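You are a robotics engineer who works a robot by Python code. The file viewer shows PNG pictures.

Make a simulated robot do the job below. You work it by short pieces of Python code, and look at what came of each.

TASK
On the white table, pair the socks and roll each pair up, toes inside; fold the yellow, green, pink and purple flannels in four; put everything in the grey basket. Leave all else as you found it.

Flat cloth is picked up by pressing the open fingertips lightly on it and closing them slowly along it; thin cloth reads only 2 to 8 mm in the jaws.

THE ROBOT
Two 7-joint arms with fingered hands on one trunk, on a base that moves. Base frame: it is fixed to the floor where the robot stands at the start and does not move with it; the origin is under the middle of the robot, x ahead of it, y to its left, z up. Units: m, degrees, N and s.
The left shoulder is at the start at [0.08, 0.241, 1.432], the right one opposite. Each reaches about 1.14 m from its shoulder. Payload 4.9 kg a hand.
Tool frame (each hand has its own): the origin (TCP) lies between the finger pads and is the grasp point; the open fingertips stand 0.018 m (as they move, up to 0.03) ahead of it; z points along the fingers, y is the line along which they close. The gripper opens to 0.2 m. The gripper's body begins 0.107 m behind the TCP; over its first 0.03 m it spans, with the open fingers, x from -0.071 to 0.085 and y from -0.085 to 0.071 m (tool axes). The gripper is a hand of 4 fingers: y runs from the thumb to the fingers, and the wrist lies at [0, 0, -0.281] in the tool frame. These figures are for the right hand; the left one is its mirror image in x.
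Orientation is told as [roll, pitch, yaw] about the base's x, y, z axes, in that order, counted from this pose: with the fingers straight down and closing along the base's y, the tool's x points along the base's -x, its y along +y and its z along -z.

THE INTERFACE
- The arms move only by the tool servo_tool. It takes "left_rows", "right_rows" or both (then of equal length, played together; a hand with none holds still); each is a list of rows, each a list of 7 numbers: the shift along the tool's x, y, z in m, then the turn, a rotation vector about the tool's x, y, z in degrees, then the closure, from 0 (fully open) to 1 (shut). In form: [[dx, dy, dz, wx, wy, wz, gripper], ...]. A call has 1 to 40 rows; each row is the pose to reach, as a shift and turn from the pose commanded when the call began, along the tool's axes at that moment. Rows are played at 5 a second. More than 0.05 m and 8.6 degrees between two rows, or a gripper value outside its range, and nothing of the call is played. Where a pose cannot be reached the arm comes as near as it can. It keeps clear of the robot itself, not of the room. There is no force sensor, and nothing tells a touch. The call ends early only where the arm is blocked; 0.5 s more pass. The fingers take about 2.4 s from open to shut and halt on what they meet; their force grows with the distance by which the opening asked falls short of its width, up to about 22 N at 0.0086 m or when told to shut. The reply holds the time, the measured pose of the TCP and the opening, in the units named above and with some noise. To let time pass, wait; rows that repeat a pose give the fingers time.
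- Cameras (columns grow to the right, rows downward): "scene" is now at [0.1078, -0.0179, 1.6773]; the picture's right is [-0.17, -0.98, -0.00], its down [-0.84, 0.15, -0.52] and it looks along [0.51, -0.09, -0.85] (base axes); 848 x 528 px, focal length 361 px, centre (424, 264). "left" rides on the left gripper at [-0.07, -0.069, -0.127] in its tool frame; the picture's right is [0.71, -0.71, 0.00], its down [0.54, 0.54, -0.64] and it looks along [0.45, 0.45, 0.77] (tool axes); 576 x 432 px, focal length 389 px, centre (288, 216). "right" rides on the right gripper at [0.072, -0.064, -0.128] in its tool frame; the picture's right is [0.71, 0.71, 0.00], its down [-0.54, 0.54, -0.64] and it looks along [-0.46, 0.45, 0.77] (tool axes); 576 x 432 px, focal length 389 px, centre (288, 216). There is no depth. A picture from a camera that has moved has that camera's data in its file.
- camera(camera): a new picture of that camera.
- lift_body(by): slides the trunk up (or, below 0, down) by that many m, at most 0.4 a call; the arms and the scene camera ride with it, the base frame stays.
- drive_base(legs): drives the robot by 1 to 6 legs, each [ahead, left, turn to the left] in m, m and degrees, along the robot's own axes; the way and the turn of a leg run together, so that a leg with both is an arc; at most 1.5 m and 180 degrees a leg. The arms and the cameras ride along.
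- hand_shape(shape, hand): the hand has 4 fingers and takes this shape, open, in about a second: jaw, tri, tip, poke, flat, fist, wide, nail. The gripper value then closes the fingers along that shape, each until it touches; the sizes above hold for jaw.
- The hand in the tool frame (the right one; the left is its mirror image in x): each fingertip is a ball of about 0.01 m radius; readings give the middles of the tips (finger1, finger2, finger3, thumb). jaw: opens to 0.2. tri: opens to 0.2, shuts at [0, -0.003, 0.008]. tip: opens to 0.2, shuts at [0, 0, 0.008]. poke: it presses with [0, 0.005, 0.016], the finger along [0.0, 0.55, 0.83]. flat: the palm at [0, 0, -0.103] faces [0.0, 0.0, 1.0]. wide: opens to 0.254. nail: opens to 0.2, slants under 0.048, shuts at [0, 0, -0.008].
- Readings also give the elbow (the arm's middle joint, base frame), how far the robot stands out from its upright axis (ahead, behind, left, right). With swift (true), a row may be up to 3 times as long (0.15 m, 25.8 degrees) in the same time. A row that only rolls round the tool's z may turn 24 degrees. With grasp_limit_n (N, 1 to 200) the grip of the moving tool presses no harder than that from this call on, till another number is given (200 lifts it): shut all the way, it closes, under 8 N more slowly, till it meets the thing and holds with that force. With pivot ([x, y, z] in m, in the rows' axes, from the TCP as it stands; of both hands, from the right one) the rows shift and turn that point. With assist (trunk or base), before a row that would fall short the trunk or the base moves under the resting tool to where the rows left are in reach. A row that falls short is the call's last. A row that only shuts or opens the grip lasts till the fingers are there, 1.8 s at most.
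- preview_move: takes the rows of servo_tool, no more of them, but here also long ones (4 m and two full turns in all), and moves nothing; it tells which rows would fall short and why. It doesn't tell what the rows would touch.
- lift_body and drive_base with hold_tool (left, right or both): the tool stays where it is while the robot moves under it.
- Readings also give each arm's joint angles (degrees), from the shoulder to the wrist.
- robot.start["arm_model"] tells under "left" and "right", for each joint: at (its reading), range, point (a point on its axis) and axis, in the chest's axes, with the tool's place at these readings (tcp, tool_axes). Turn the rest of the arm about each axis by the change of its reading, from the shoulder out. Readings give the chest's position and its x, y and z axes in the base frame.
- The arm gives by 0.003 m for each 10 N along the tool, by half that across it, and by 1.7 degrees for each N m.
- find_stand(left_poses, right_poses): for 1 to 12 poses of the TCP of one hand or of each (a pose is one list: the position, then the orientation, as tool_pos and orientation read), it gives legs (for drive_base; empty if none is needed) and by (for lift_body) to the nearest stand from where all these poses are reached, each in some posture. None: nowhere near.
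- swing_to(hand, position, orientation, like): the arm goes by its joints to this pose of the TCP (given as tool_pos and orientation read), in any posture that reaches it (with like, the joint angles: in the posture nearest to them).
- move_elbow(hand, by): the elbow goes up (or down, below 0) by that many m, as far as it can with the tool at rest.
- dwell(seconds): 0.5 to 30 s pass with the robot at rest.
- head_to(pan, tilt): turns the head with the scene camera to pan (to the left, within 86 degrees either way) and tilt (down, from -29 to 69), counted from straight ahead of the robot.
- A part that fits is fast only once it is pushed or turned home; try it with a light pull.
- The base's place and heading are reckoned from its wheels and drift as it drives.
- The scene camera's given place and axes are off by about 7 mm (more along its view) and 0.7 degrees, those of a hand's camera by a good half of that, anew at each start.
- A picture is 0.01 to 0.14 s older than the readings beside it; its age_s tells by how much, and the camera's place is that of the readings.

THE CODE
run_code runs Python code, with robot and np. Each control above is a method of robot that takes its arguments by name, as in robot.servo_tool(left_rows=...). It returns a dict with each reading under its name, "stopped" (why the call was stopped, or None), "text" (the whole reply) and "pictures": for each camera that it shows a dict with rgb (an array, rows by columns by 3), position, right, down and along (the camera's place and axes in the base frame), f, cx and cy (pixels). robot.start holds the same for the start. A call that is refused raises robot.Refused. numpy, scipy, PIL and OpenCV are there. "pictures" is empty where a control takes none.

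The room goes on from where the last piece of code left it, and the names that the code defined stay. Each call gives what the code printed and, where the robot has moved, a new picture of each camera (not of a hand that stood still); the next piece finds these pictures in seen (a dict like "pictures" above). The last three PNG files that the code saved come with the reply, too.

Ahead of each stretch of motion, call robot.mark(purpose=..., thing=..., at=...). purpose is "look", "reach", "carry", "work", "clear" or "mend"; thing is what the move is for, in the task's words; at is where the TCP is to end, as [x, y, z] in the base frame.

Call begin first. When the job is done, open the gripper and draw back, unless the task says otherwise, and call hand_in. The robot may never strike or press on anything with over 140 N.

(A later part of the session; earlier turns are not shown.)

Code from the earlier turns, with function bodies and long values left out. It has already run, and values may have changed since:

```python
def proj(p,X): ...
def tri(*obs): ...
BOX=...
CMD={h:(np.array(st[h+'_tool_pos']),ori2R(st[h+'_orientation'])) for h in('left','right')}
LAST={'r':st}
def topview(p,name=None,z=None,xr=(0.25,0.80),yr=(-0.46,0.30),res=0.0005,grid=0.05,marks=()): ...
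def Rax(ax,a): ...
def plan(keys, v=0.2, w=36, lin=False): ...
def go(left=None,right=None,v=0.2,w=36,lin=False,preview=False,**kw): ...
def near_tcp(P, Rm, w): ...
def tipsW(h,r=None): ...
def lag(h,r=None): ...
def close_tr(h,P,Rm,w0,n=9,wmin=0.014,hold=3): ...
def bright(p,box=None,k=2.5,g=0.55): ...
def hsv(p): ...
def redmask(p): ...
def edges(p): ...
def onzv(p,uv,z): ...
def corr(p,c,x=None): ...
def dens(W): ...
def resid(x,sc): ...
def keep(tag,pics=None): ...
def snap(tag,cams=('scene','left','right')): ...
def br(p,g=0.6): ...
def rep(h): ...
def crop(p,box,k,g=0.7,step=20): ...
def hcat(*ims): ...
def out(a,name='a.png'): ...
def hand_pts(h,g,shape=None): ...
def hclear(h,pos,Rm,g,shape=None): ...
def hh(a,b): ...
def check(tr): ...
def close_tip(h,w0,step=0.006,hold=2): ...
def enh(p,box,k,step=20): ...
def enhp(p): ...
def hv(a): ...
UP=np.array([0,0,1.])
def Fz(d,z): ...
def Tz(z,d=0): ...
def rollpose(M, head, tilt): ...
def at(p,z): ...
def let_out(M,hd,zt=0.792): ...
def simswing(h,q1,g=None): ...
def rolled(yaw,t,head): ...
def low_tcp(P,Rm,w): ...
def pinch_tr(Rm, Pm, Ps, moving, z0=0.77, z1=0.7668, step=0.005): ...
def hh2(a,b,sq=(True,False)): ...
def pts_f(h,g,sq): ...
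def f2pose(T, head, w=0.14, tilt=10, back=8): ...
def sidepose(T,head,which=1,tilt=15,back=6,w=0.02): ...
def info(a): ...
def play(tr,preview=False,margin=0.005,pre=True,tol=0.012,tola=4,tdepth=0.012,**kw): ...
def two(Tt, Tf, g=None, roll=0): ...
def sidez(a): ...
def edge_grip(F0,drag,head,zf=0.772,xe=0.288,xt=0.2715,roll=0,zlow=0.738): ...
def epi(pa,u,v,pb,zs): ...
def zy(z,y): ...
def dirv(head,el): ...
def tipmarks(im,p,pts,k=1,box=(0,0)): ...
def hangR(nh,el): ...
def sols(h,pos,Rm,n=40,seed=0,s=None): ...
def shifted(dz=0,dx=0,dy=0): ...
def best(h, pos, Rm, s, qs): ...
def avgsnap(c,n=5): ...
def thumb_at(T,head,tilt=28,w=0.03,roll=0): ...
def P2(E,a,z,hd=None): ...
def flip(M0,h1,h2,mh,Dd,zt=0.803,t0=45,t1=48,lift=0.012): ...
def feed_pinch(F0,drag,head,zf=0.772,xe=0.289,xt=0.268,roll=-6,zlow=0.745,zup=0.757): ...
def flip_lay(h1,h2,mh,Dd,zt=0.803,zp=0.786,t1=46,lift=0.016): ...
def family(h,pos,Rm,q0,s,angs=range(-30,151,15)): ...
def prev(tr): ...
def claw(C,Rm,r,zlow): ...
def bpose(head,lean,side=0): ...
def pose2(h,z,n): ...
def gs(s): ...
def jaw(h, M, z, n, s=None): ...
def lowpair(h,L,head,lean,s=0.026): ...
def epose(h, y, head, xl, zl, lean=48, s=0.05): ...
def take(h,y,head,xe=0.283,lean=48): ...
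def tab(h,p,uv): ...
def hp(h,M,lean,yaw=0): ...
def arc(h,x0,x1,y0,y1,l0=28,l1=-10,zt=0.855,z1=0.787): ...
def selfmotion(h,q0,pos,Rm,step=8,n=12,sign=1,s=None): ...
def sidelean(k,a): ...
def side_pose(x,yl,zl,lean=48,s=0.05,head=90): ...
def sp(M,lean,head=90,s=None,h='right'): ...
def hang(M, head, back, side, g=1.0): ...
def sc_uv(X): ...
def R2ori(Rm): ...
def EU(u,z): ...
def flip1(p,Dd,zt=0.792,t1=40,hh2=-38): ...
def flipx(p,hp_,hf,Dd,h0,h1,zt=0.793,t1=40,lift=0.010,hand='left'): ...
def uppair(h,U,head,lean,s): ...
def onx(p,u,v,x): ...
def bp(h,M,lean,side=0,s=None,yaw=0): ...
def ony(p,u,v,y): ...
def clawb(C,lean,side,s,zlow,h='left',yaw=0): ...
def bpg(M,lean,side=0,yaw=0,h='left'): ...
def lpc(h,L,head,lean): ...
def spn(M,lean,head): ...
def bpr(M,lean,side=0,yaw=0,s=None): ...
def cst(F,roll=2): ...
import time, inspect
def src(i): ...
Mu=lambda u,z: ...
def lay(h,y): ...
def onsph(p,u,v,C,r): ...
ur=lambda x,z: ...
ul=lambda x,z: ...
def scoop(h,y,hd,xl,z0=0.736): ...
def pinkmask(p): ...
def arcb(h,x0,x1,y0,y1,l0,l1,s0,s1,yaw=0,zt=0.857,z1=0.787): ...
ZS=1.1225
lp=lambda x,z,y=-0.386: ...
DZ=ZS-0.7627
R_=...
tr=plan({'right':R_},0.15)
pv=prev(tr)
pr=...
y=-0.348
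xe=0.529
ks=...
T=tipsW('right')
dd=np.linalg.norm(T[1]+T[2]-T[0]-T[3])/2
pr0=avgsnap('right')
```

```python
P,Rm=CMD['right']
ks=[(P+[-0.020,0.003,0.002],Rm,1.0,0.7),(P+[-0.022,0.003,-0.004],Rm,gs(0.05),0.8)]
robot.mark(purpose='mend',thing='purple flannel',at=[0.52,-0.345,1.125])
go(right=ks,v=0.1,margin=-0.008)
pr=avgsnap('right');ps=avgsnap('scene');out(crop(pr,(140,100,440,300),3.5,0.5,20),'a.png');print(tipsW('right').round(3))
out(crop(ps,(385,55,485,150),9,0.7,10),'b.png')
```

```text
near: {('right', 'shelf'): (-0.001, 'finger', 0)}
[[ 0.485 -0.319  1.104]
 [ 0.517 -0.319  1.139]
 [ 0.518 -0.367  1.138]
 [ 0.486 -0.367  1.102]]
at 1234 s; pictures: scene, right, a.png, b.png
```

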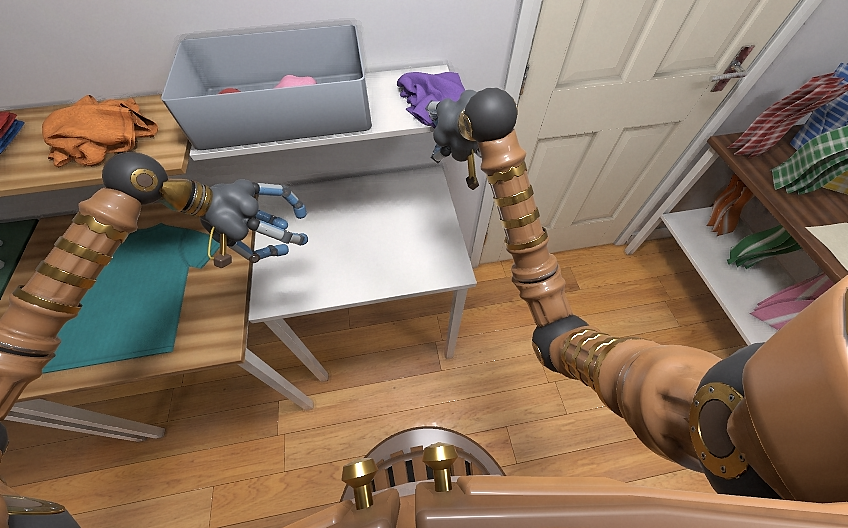

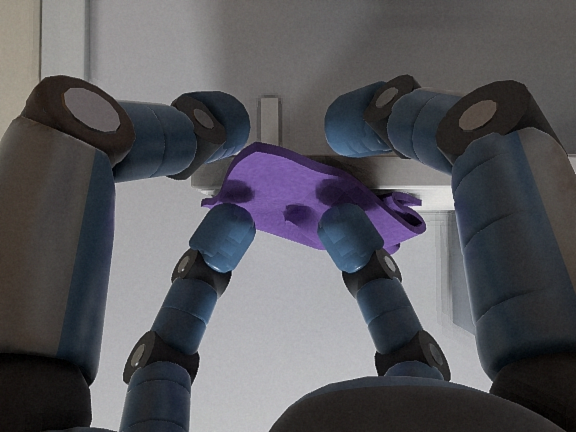

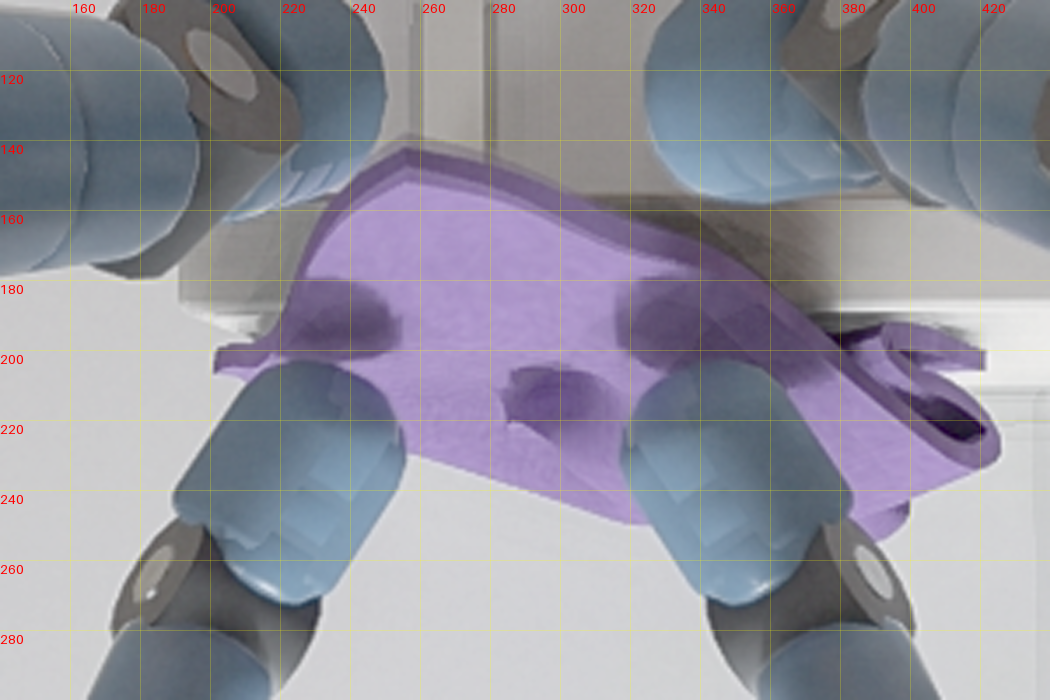

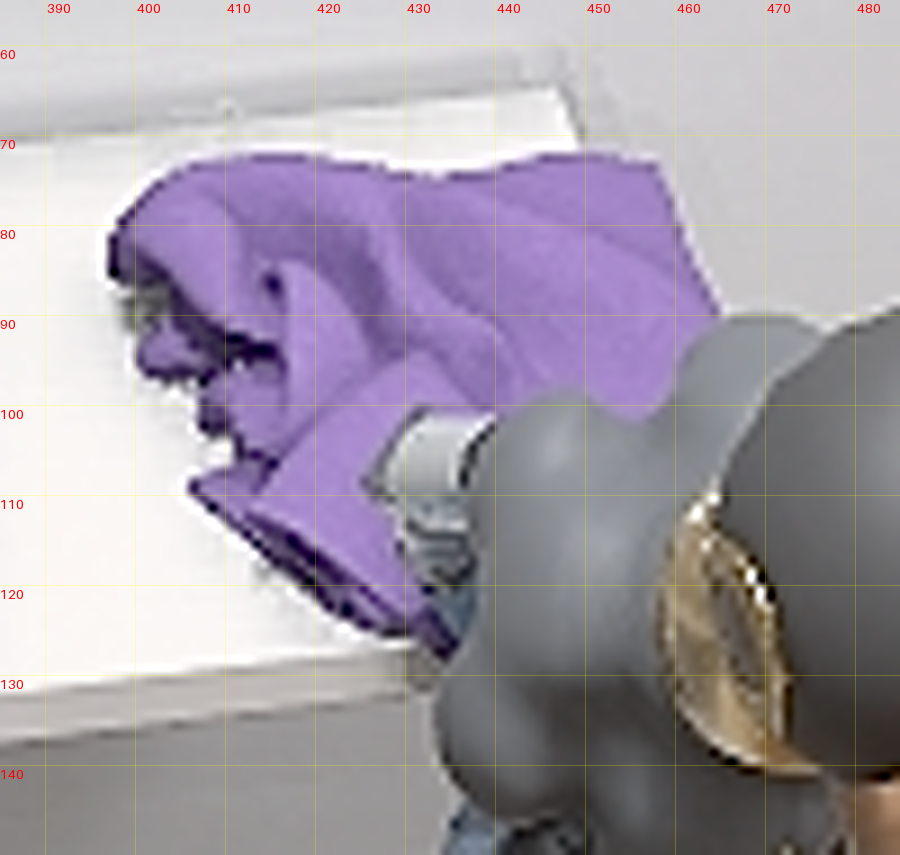

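```python
y=-0.347
ks=[(*epose('right',y,0,0.482,1.086,50,0.072),0.6),(*epose('right',y,0,0.507,1.085,52,0.074),0.5),(*epose('right',y,0,0.510,1.106,50,0.052),0.6),(*epose('right',y,0,0.511,1.119,48,0.028),0.6),(*epose('right',y,0,0.512,1.121,48,0.023)[:2],1.0,0.5),(None,None,1.0,0.3)]
tr=plan({'right':ks},0.1);pv=prev(tr);print(pv,check(tr))
if pv==['every row is in reach']:
    play(tr,margin=-0.008)
    T=tipsW('right');dd=np.linalg.norm(T[1]+T[2]-T[0]-T[3])/2;print(T.round(3),dd);pr0=avgsnap('right')
    out(crop(pr0,(140,100,440,300),3.5,0.5,40),'a.png')
```

```text
['every row is in reach'] {('right', 'shelf'): (-0.002, 'finger', 14)}
near: {('right', 'shelf'): (-0.002, 'finger', 14)}
[[ 0.52  -0.34   1.12 ]
 [ 0.531 -0.338  1.135]
 [ 0.53  -0.354  1.136]
 [ 0.517 -0.354  1.12 ]] 0.01988730751006779
at 1238 s; pictures: scene, right, a.png
```

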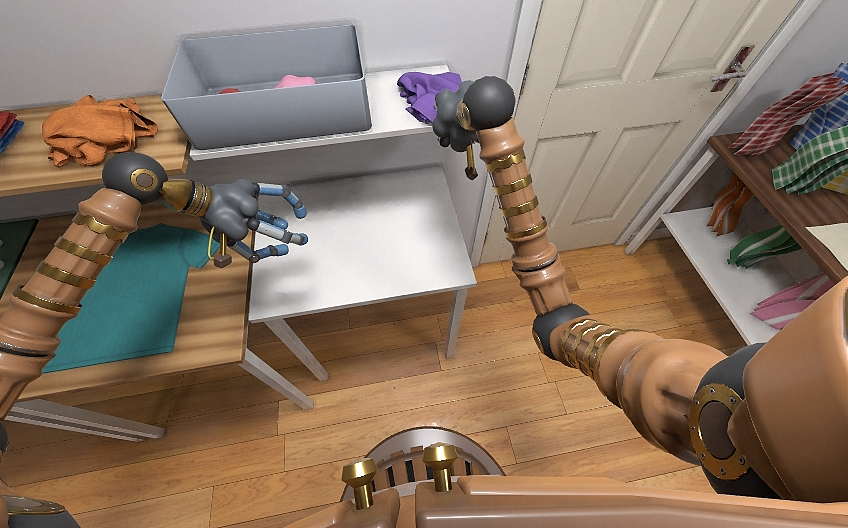

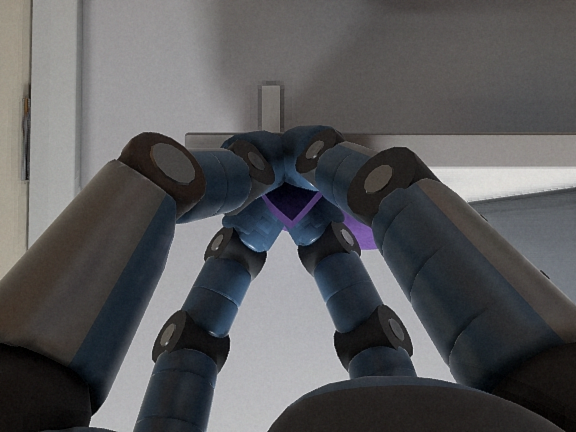

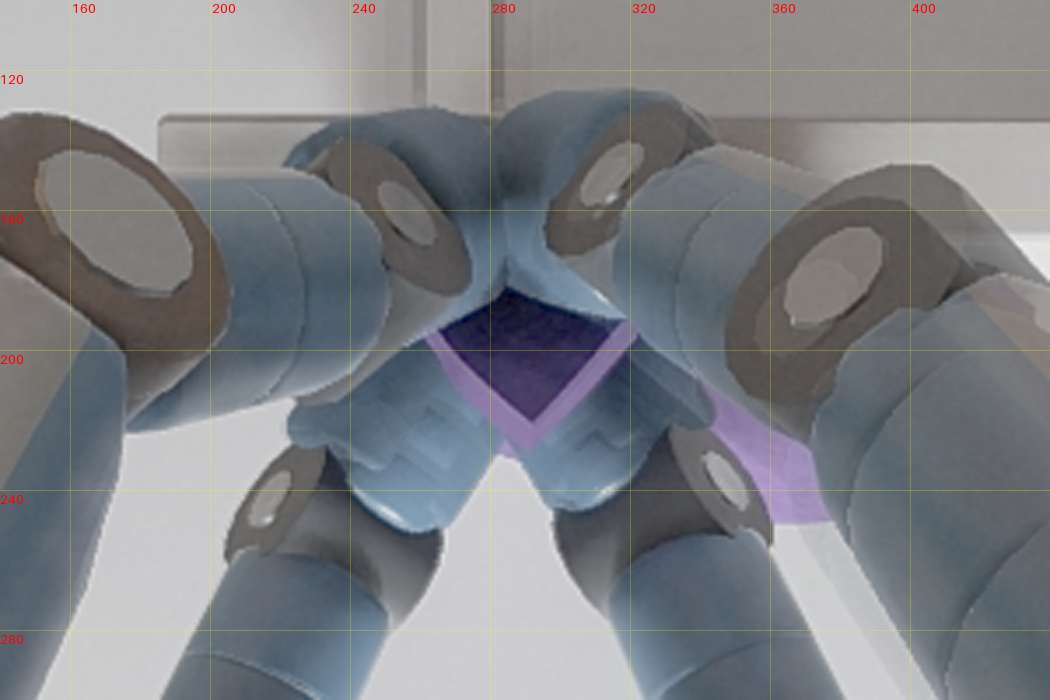

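```python
R_=[bp('right',[0.512,-0.345,1.165],45),bp('right',[0.475,-0.335,1.29],40),bp('right',[0.40,-0.325,1.32],34,-6),bp('right',[0.36,-0.315,1.24],28,-12),(*bp('right',[0.36,-0.31,1.17],22,-18),1.0)]
L_=[bp('left',[0.35,0.04,1.01],10,40,s=0.06),bp('left',[0.35,0.02,0.99],8,44,s=0.06),bp('left',[0.35,-0.01,0.975],6,48,s=0.06),bp('left',[0.35,-0.04,0.965],4,52,s=0.06),bp('left',[0.35,-0.07,0.96],2,55,s=0.06)]
robot.mark(purpose='carry',thing='purple flannel',at=[0.36,-0.31,1.17])
tr=plan({'right':R_,'left':L_},0.11);pv=prev(tr);print(pv,check(tr))
if pv==['every row is in reach']:
    play(tr);robot.dwell(seconds=1.5)
    T=tipsW('right');M=T.mean(0);print(M.round(3),np.linalg.norm(T[1]+T[2]-T[0]-T[3])/2)
    pr=avgsnap('right',2);ps=avgsnap('scene',2);pl=avgsnap('left',2)
    out(crop(ps,(360,120,510,280),6,0.7,10),'b.png');out(crop(pl,(0,0,576,432),1.8,0.55,40),'a.png')
```

```text
['every row is in reach'] {('right', 'shelf'): (0.011, 'finger', 0)}
near: {('right', 'shelf'): (0.011, 'finger', 0)}
[ 0.363 -0.309  1.167] 0.01941404131035068
at 1246 s; pictures: scene, right, left, b.png, a.png
```

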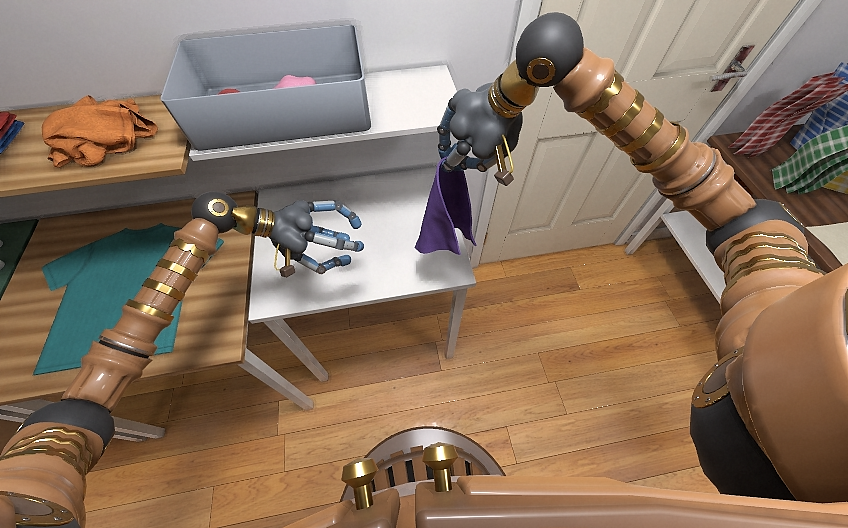

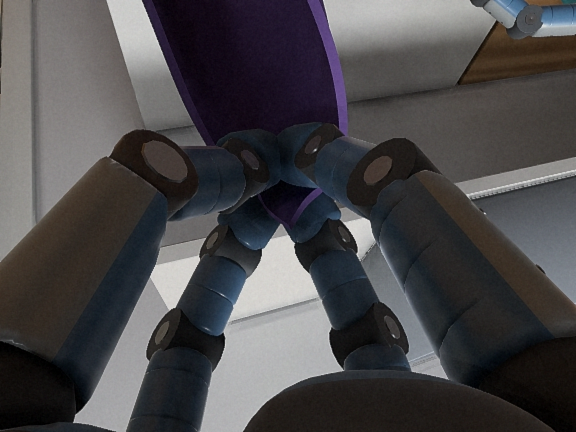

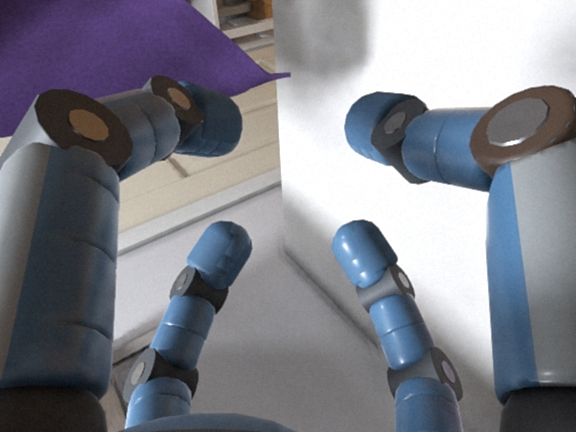

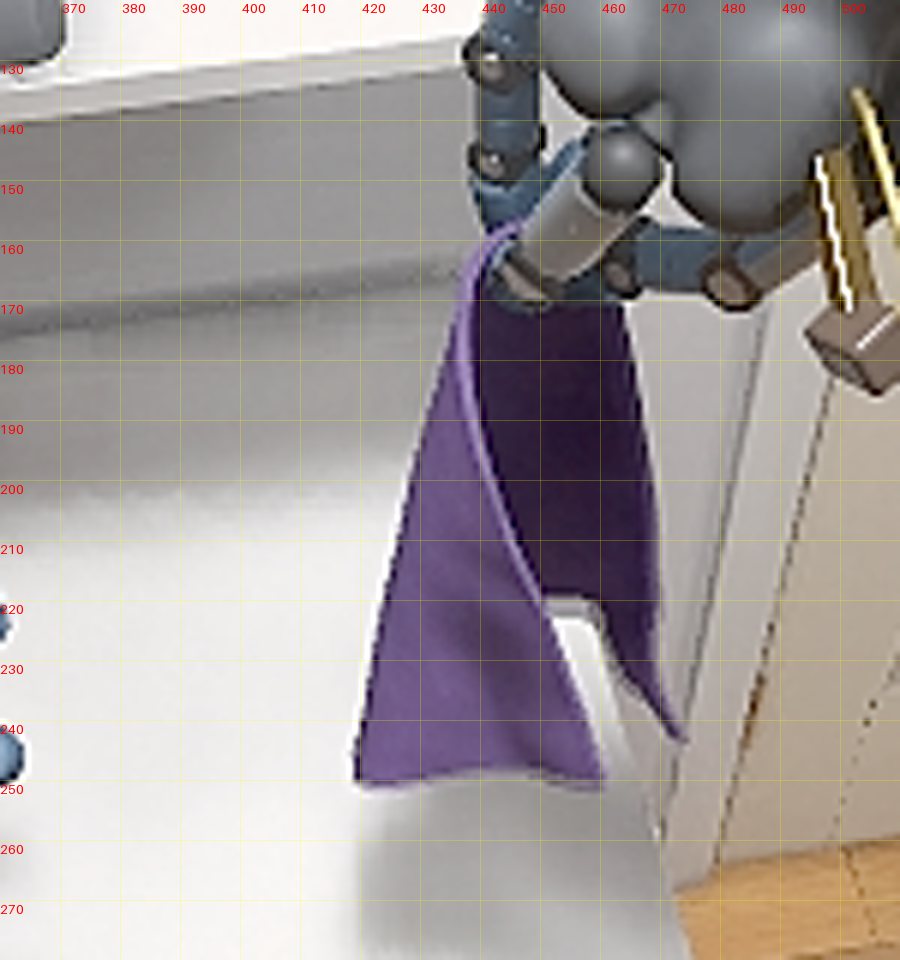

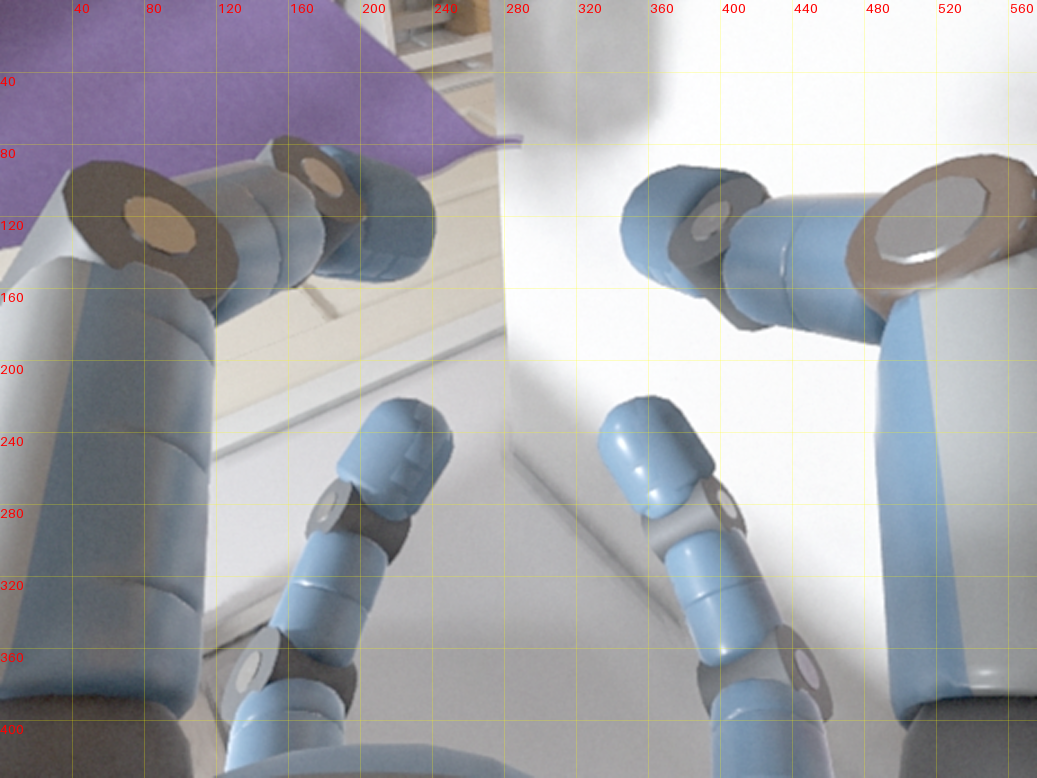

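```python
R_=[(*bp('right',[0.37,-0.315,1.175],16,-16,yaw=-60),1.7),(*bp('right',[0.38,-0.32,1.18],10,-16,yaw=-125),1.9)]
L_=[bp('left',[0.355,-0.10,0.96],2,55,s=0.06),bp('left',[0.36,-0.135,0.96],2,56,s=0.06)]
robot.mark(purpose='work',thing='purple flannel',at=[0.38,-0.32,1.18])
tr=plan({'right':R_,'left':L_},0.15);pv=prev(tr);print(pv,check(tr))
if pv==['every row is in reach']:
    play(tr);robot.dwell(seconds=1.0)
    T=tipsW('right');M=T.mean(0);print(M.round(3),np.linalg.norm(T[1]+T[2]-T[0]-T[3])/2)
    shots=[]
    for i in range(4):
        ps=avgsnap('scene',1);pl=avgsnap('left',1);shots.append((ps,pl));time.sleep(0.15)
    pr=avgsnap('right',1)
    out(hcat(*[crop(a,(380,150,490,270),3.5,0.7,20) for a,b in shots]),'b.png');out(hcat(*[crop(b,(100,0,350,300),1.6,0.55,40) for a,b in shots]),'a.png')
```

```text
['every row is in reach'] {}
[ 0.38  -0.318  1.177] 0.017993471038129323
at 1253 s; pictures: scene, right, left, b.png, a.png
```

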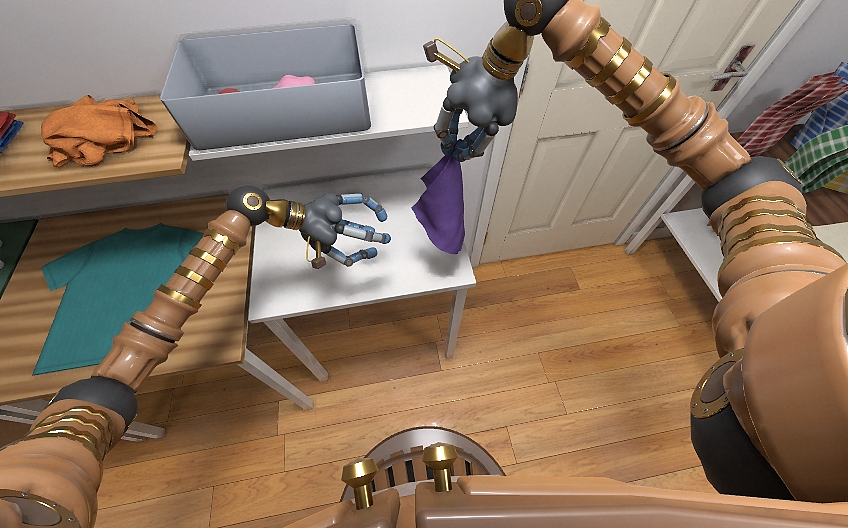

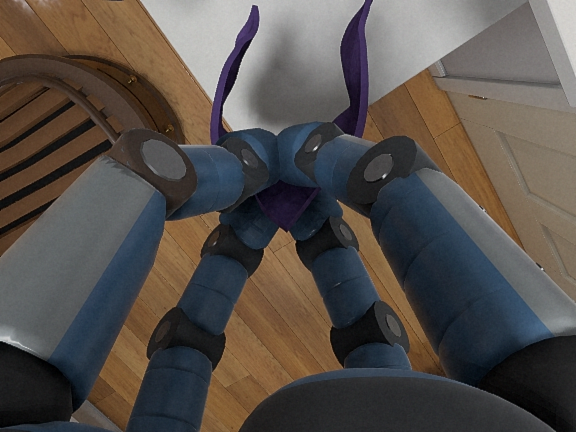

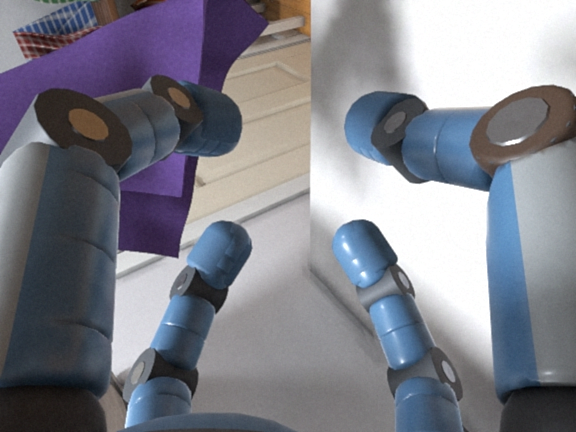

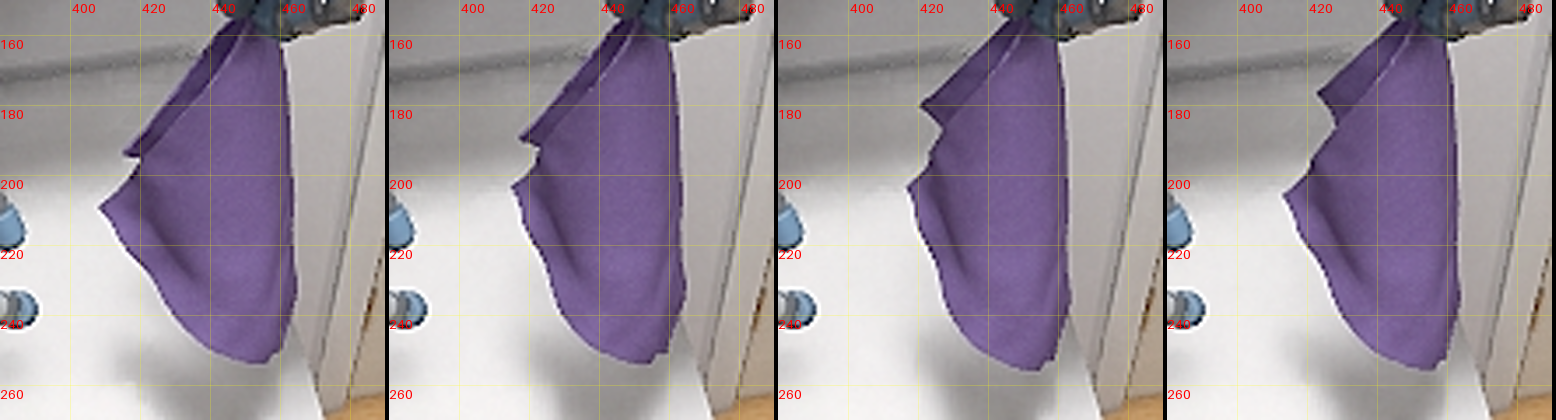

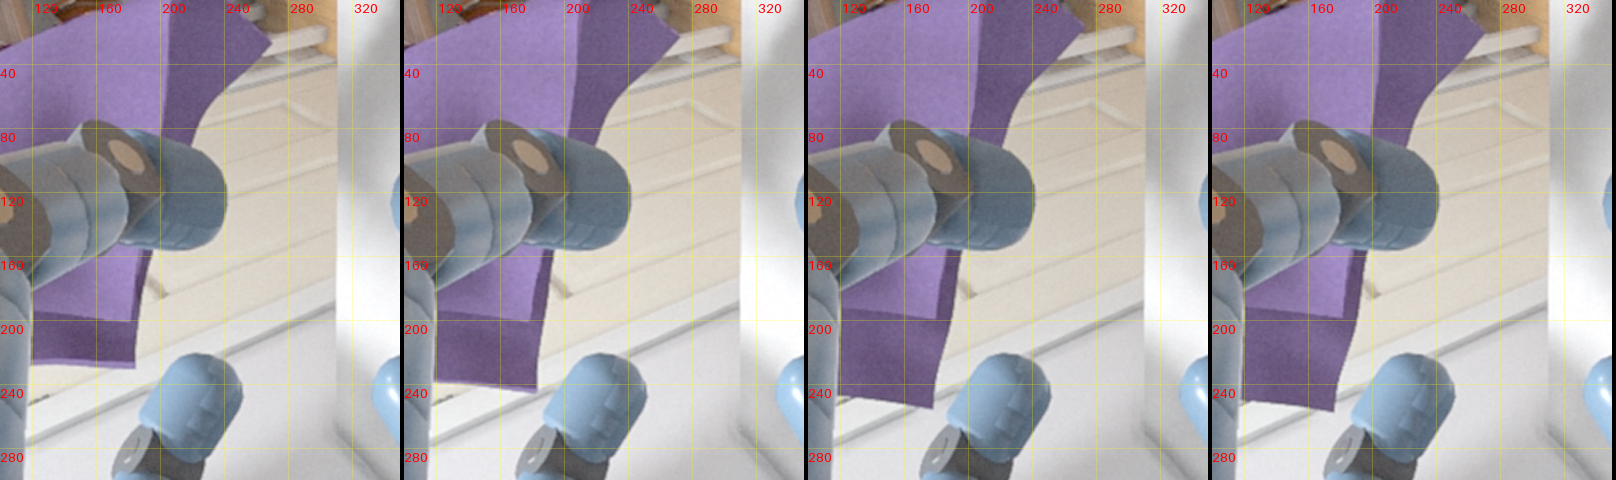

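```python
go(right=[(*bp('right',[0.375,-0.32,1.18],10,-16,yaw=-92),2.4)],v=0.1);robot.dwell(seconds=2.0)
M=tipsW('right').mean(0);shots=[]
for i in range(4):
    ps=avgsnap('scene',1);pl=avgsnap('left',1);shots.append((ps,pl));time.sleep(0.12)
pr=avgsnap('right',1)
out(hcat(*[crop(a,(390,160,470,270),4.5,0.7,10) for a,b in shots]),'b.png');out(hcat(*[crop(b,(100,0,300,260),1.9,0.55,20) for a,b in shots]),'a.png')
```

```text
at 1261 s; pictures: scene, right, b.png, a.png
```

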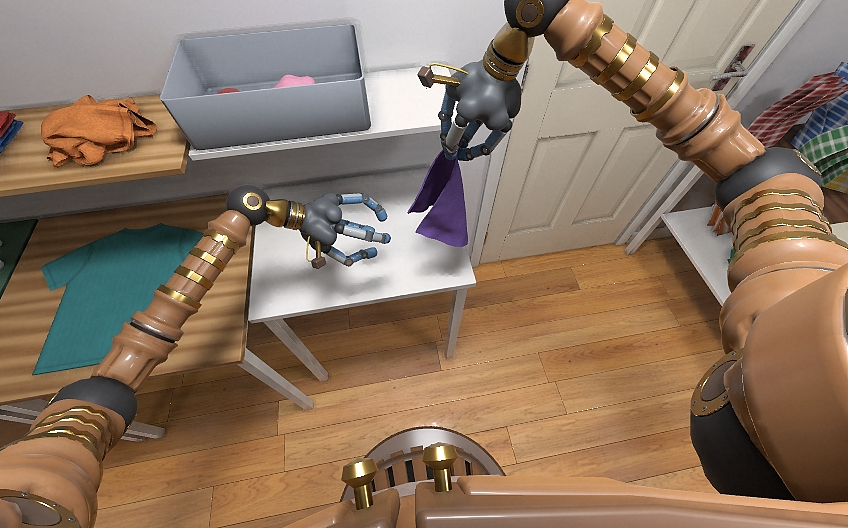

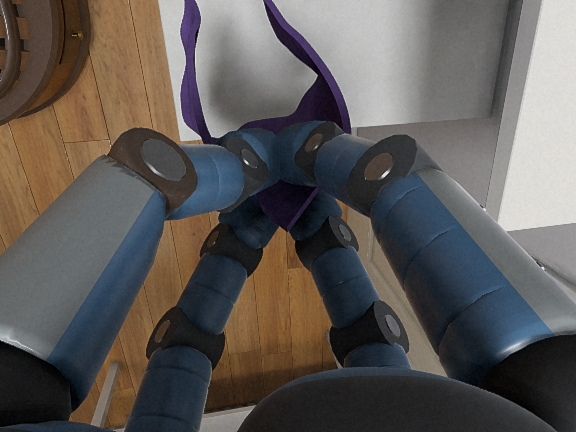

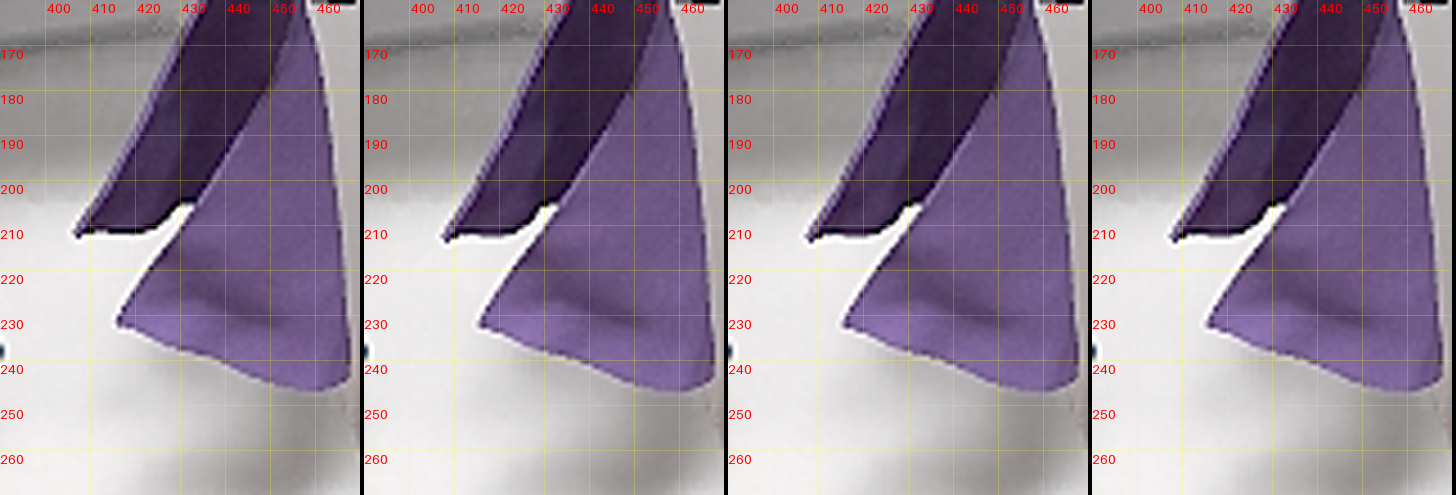

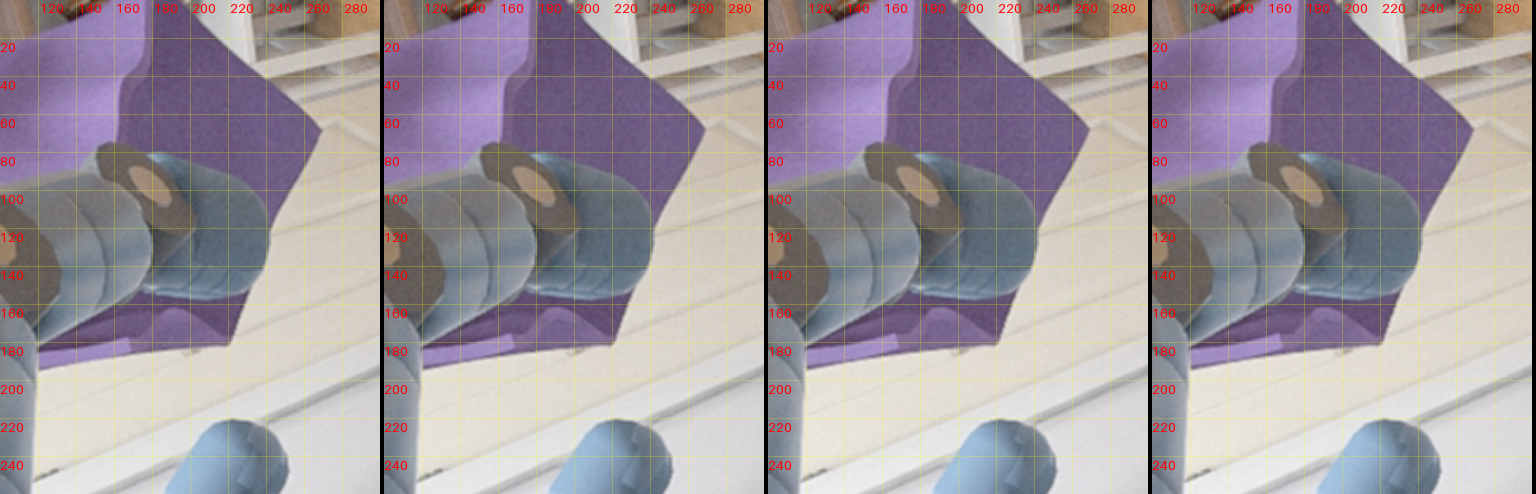

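```python
print(tri((ps,407.5,213),(pl,168,181)),tri((ps,407.5,213),(pr,266,0)),tri((ps,416,232),(pr,186,0)))
print(onsph(ps,407.5,213,M,0.235).round(3),onsph(ps,416,232,M,0.235).round(3),onsph(ps,424,212,M,0.235).round(3),M.round(3))
print(proj(pl,onsph(ps,407.5,213,M,0.235)),proj(pl,onsph(ps,416,232,M,0.235)))
```

```text
(array([ 0.3913, -0.218 ,  0.9905]), [0.0003, 0.0003]) (array([ 0.3972, -0.2263,  0.9809]), [0.008, 0.008]) (array([ 0.3334, -0.2316,  0.9871]), [0.002, 0.002])
[ 0.412 -0.22   0.966] [ 0.355 -0.232  0.959] [ 0.419 -0.263  0.952] [ 0.375 -0.319  1.176]
[209.9389 192.582 ] [196.246   99.3107]
at 1261 s; pictures: none, as the robot has not moved
```

```python
Mc=np.array([0.400,-0.241,0.988])
def bpw(h,M,lean,side,s=None,wy=0):
    k=bp(h,M,lean,side,s=s);Rm=Rax(UP,wy)@k[1];return (np.array(M,float)-0.005*Rm[:,2],Rm,k[2])
L_=[(*bpw('left',Mc+[-0.012,0.062,0.022],12,60,0.062,8),1.0),(*bpw('left',Mc,12,60,0.062,8),1.0),(*bpw('left',Mc,12,60,None,8),1.1),(None,None,1.0,0.4)]
robot.mark(purpose='reach',thing='purple flannel',at=[float(x) for x in Mc])
tr=plan({'left':L_},0.12);pv=prev(tr);print(pv,check(tr))
if pv==['every row is in reach']:
    play(tr)
    T=tipsW('left');print(T.round(3),np.linalg.norm(T[1]+T[2]-T[0]-T[3])/2)
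    pr=avgsnap('right',2);ps=avgsnap('scene',2);pl=avgsnap('left',2)
    out(crop(ps,(360,130,490,280),6,0.7,10),'b.png');out(crop(pl,(100,40,500,340),2.5,0.55,40),'a.png')
```

```text
['every row is in reach'] {}
[[ 0.394 -0.252  0.989]
 [ 0.412 -0.248  0.995]
 [ 0.413 -0.239  0.982]
 [ 0.397 -0.243  0.979]] 0.018097582711511497
at 1267 s; pictures: scene, left, b.png, a.png
```

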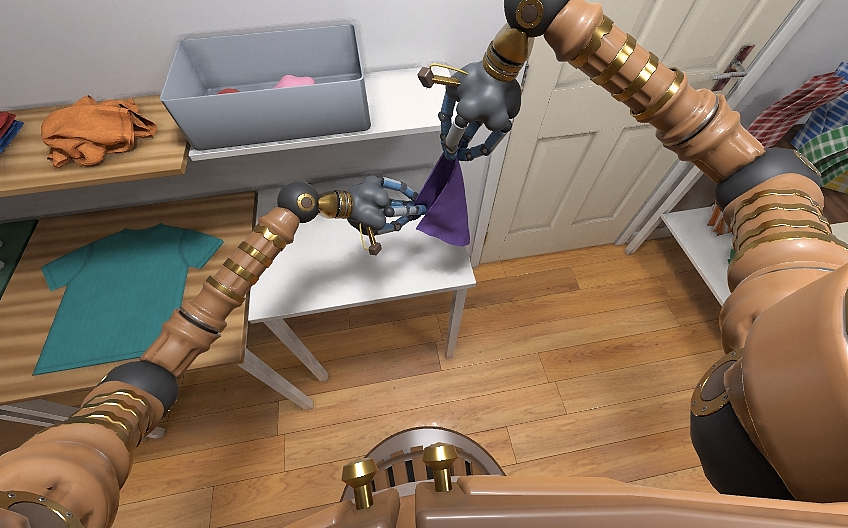

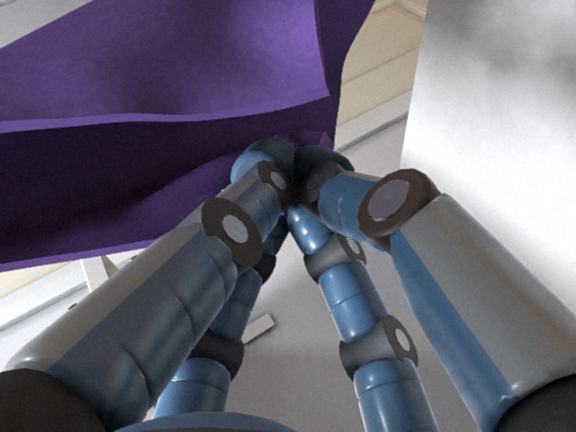

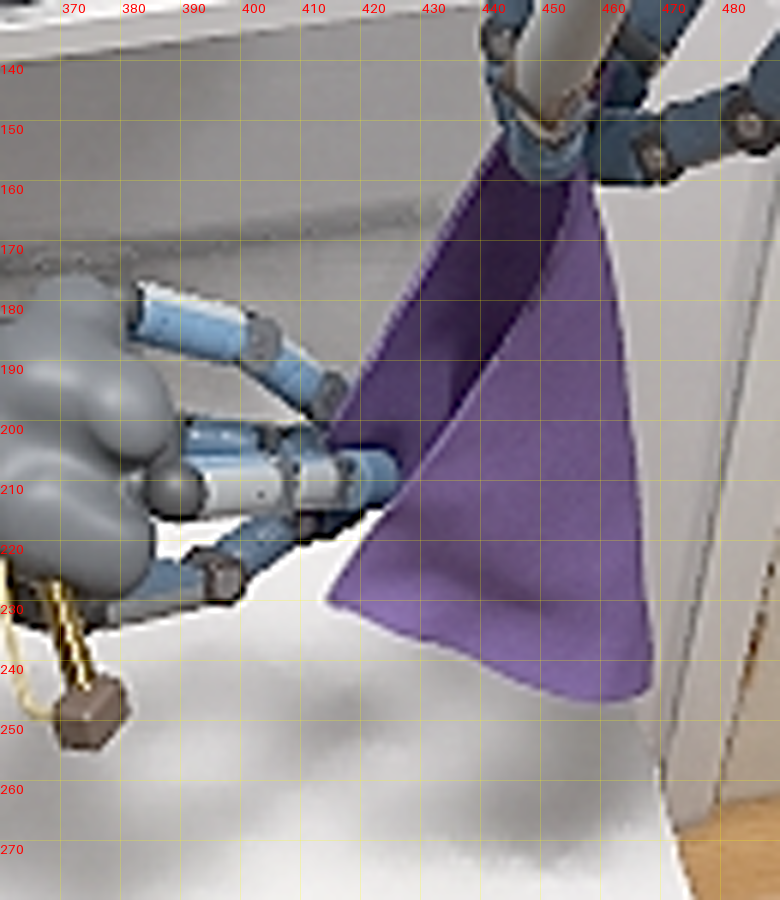

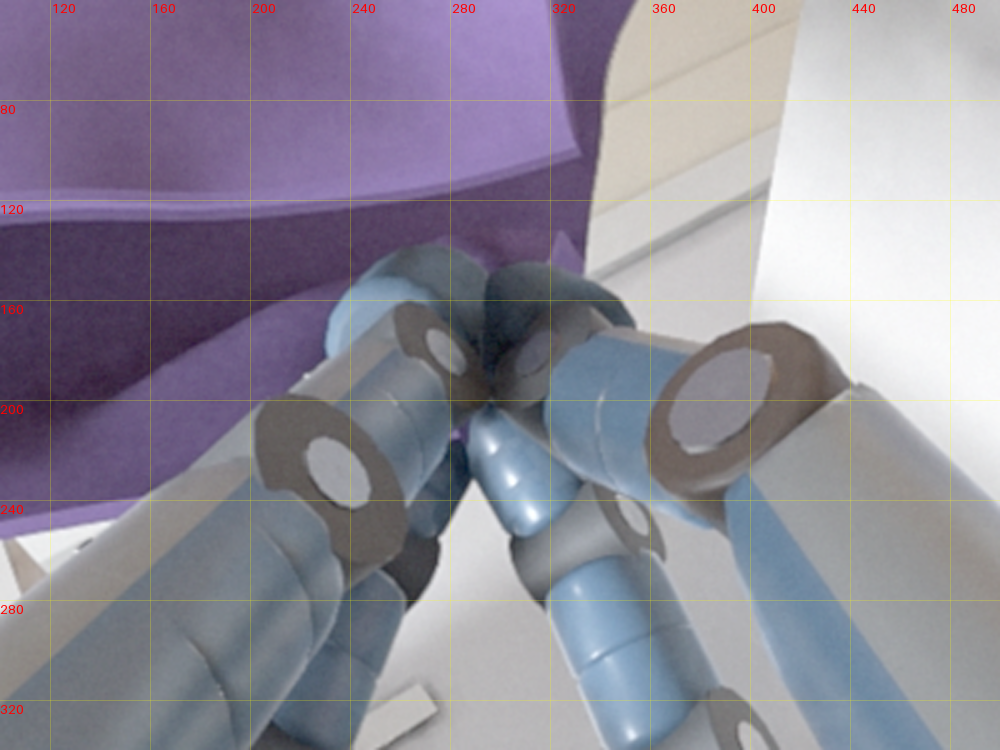

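```python
L_=[bp('left',[0.405,-0.200,1.005],20,42),bp('left',[0.415,-0.180,1.05],30,22),bp('left',[0.42,-0.180,1.065],36,10)]
R_=[bp('right',[0.385,-0.345,1.15],14,-16,yaw=-62),bp('right',[0.405,-0.385,1.10],24,-14,yaw=-30),bp('right',[0.42,-0.398,1.06],34,-10,yaw=-5)]
robot.mark(purpose='work',thing='purple flannel',at=[0.42,-0.398,1.06])
tr=plan({'right':R_,'left':L_},0.1,w=32);pv=prev(tr);print(pv,check(tr))
if pv==['every row is in reach']:
    play(tr);print(LAST['r']['right_joint angles'],LAST['r']['left_joint angles'])
    for h in('left','right'): T=tipsW(h);print(T.mean(0).round(3),np.linalg.norm(T[1]+T[2]-T[0]-T[3])/2)
    pr=avgsnap('right',2);ps=avgsnap('scene',2);pl=avgsnap('left',2)
    out(crop(ps,(350,120,520,280),6,0.7,20),'b.png')
```

```text
['every row is in reach'] {}
[67.6, 69.7, -96.8, 122.5, 46.8, -67.5, 15.7] [32.5, 58.8, -87.1, 116.4, 29.8, -86.5, 27.2]
[ 0.425 -0.182  1.062] 0.017694773239575547
[ 0.422 -0.397  1.058] 0.018950329812433355
at 1272 s; pictures: scene, right, left, b.png
```

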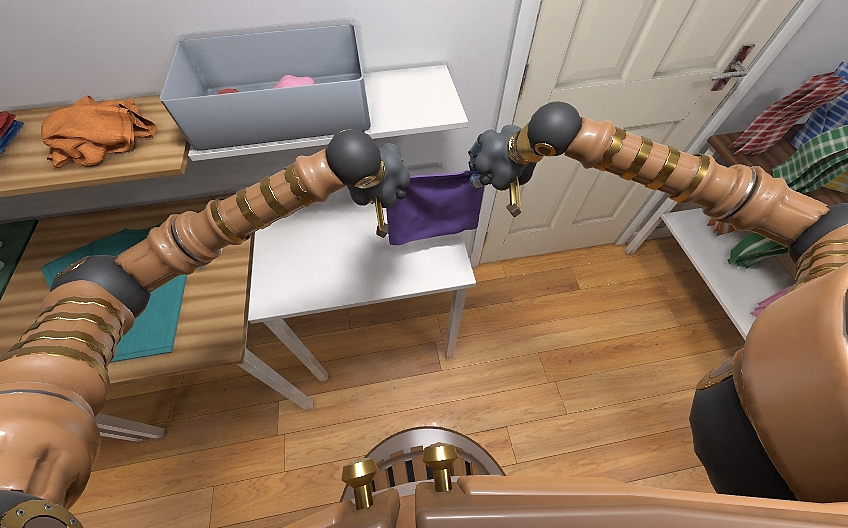

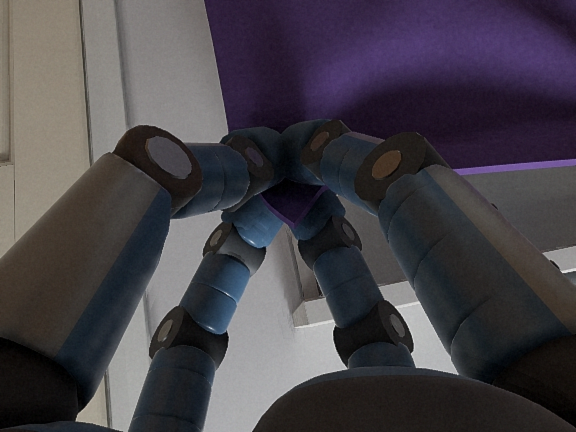

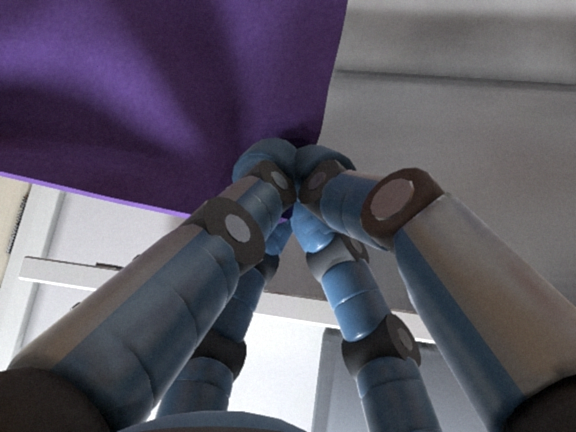

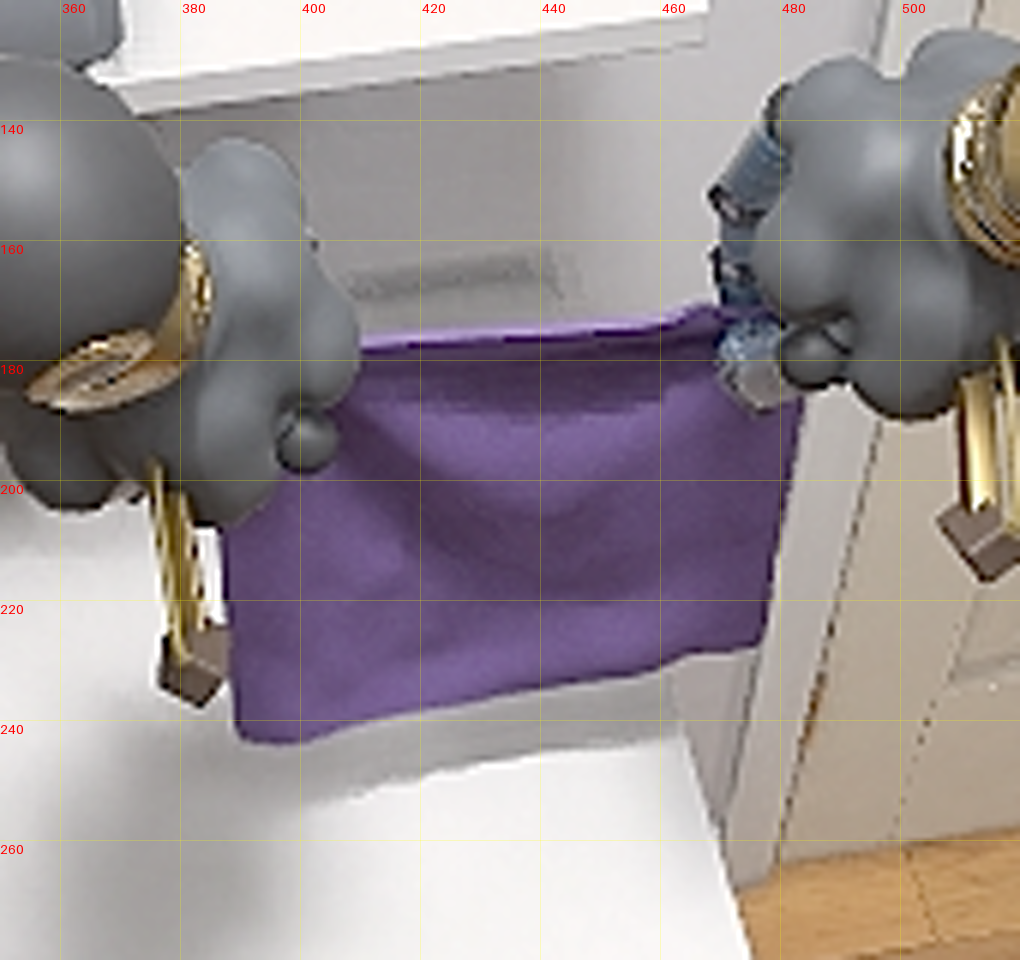

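```python
yR=-0.396;yL=-0.170
def layb(h,y,sd,xe): return [bp(h,[0.415,y,1.0],35,sd),bp(h,[0.345,y,0.925],33,sd),bp(h,[0.265,y,0.847],31,sd),bp(h,[0.22,y,0.808],29,sd),bp(h,[xe,y,0.796],28,sd)]
L_=layb('left',yL,10,0.182);R_=layb('right',yR,-10,0.188)
tr=plan({'right':R_,'left':L_},0.12);pv=prev(tr);print(pv,check(tr))
if pv==['every row is in reach']:
    play(tr)
    for h in('left','right'): T=tipsW(h);print(T.mean(0).round(3),np.linalg.norm(T[1]+T[2]-T[0]-T[3])/2)
    pr=avgsnap('right');ps=avgsnap('scene');pl=avgsnap('left')
    topview(ps,'b.png',z=0.765,xr=(0.15,0.50),yr=(-0.47,-0.10),res=0.0004,grid=0.02)
```

```text
['every row is in reach'] {}
[ 0.186 -0.172  0.792] 0.017694773239575558
[ 0.19  -0.395  0.794] 0.019124330053625422
at 1277 s; pictures: scene, right, left, b.png
```

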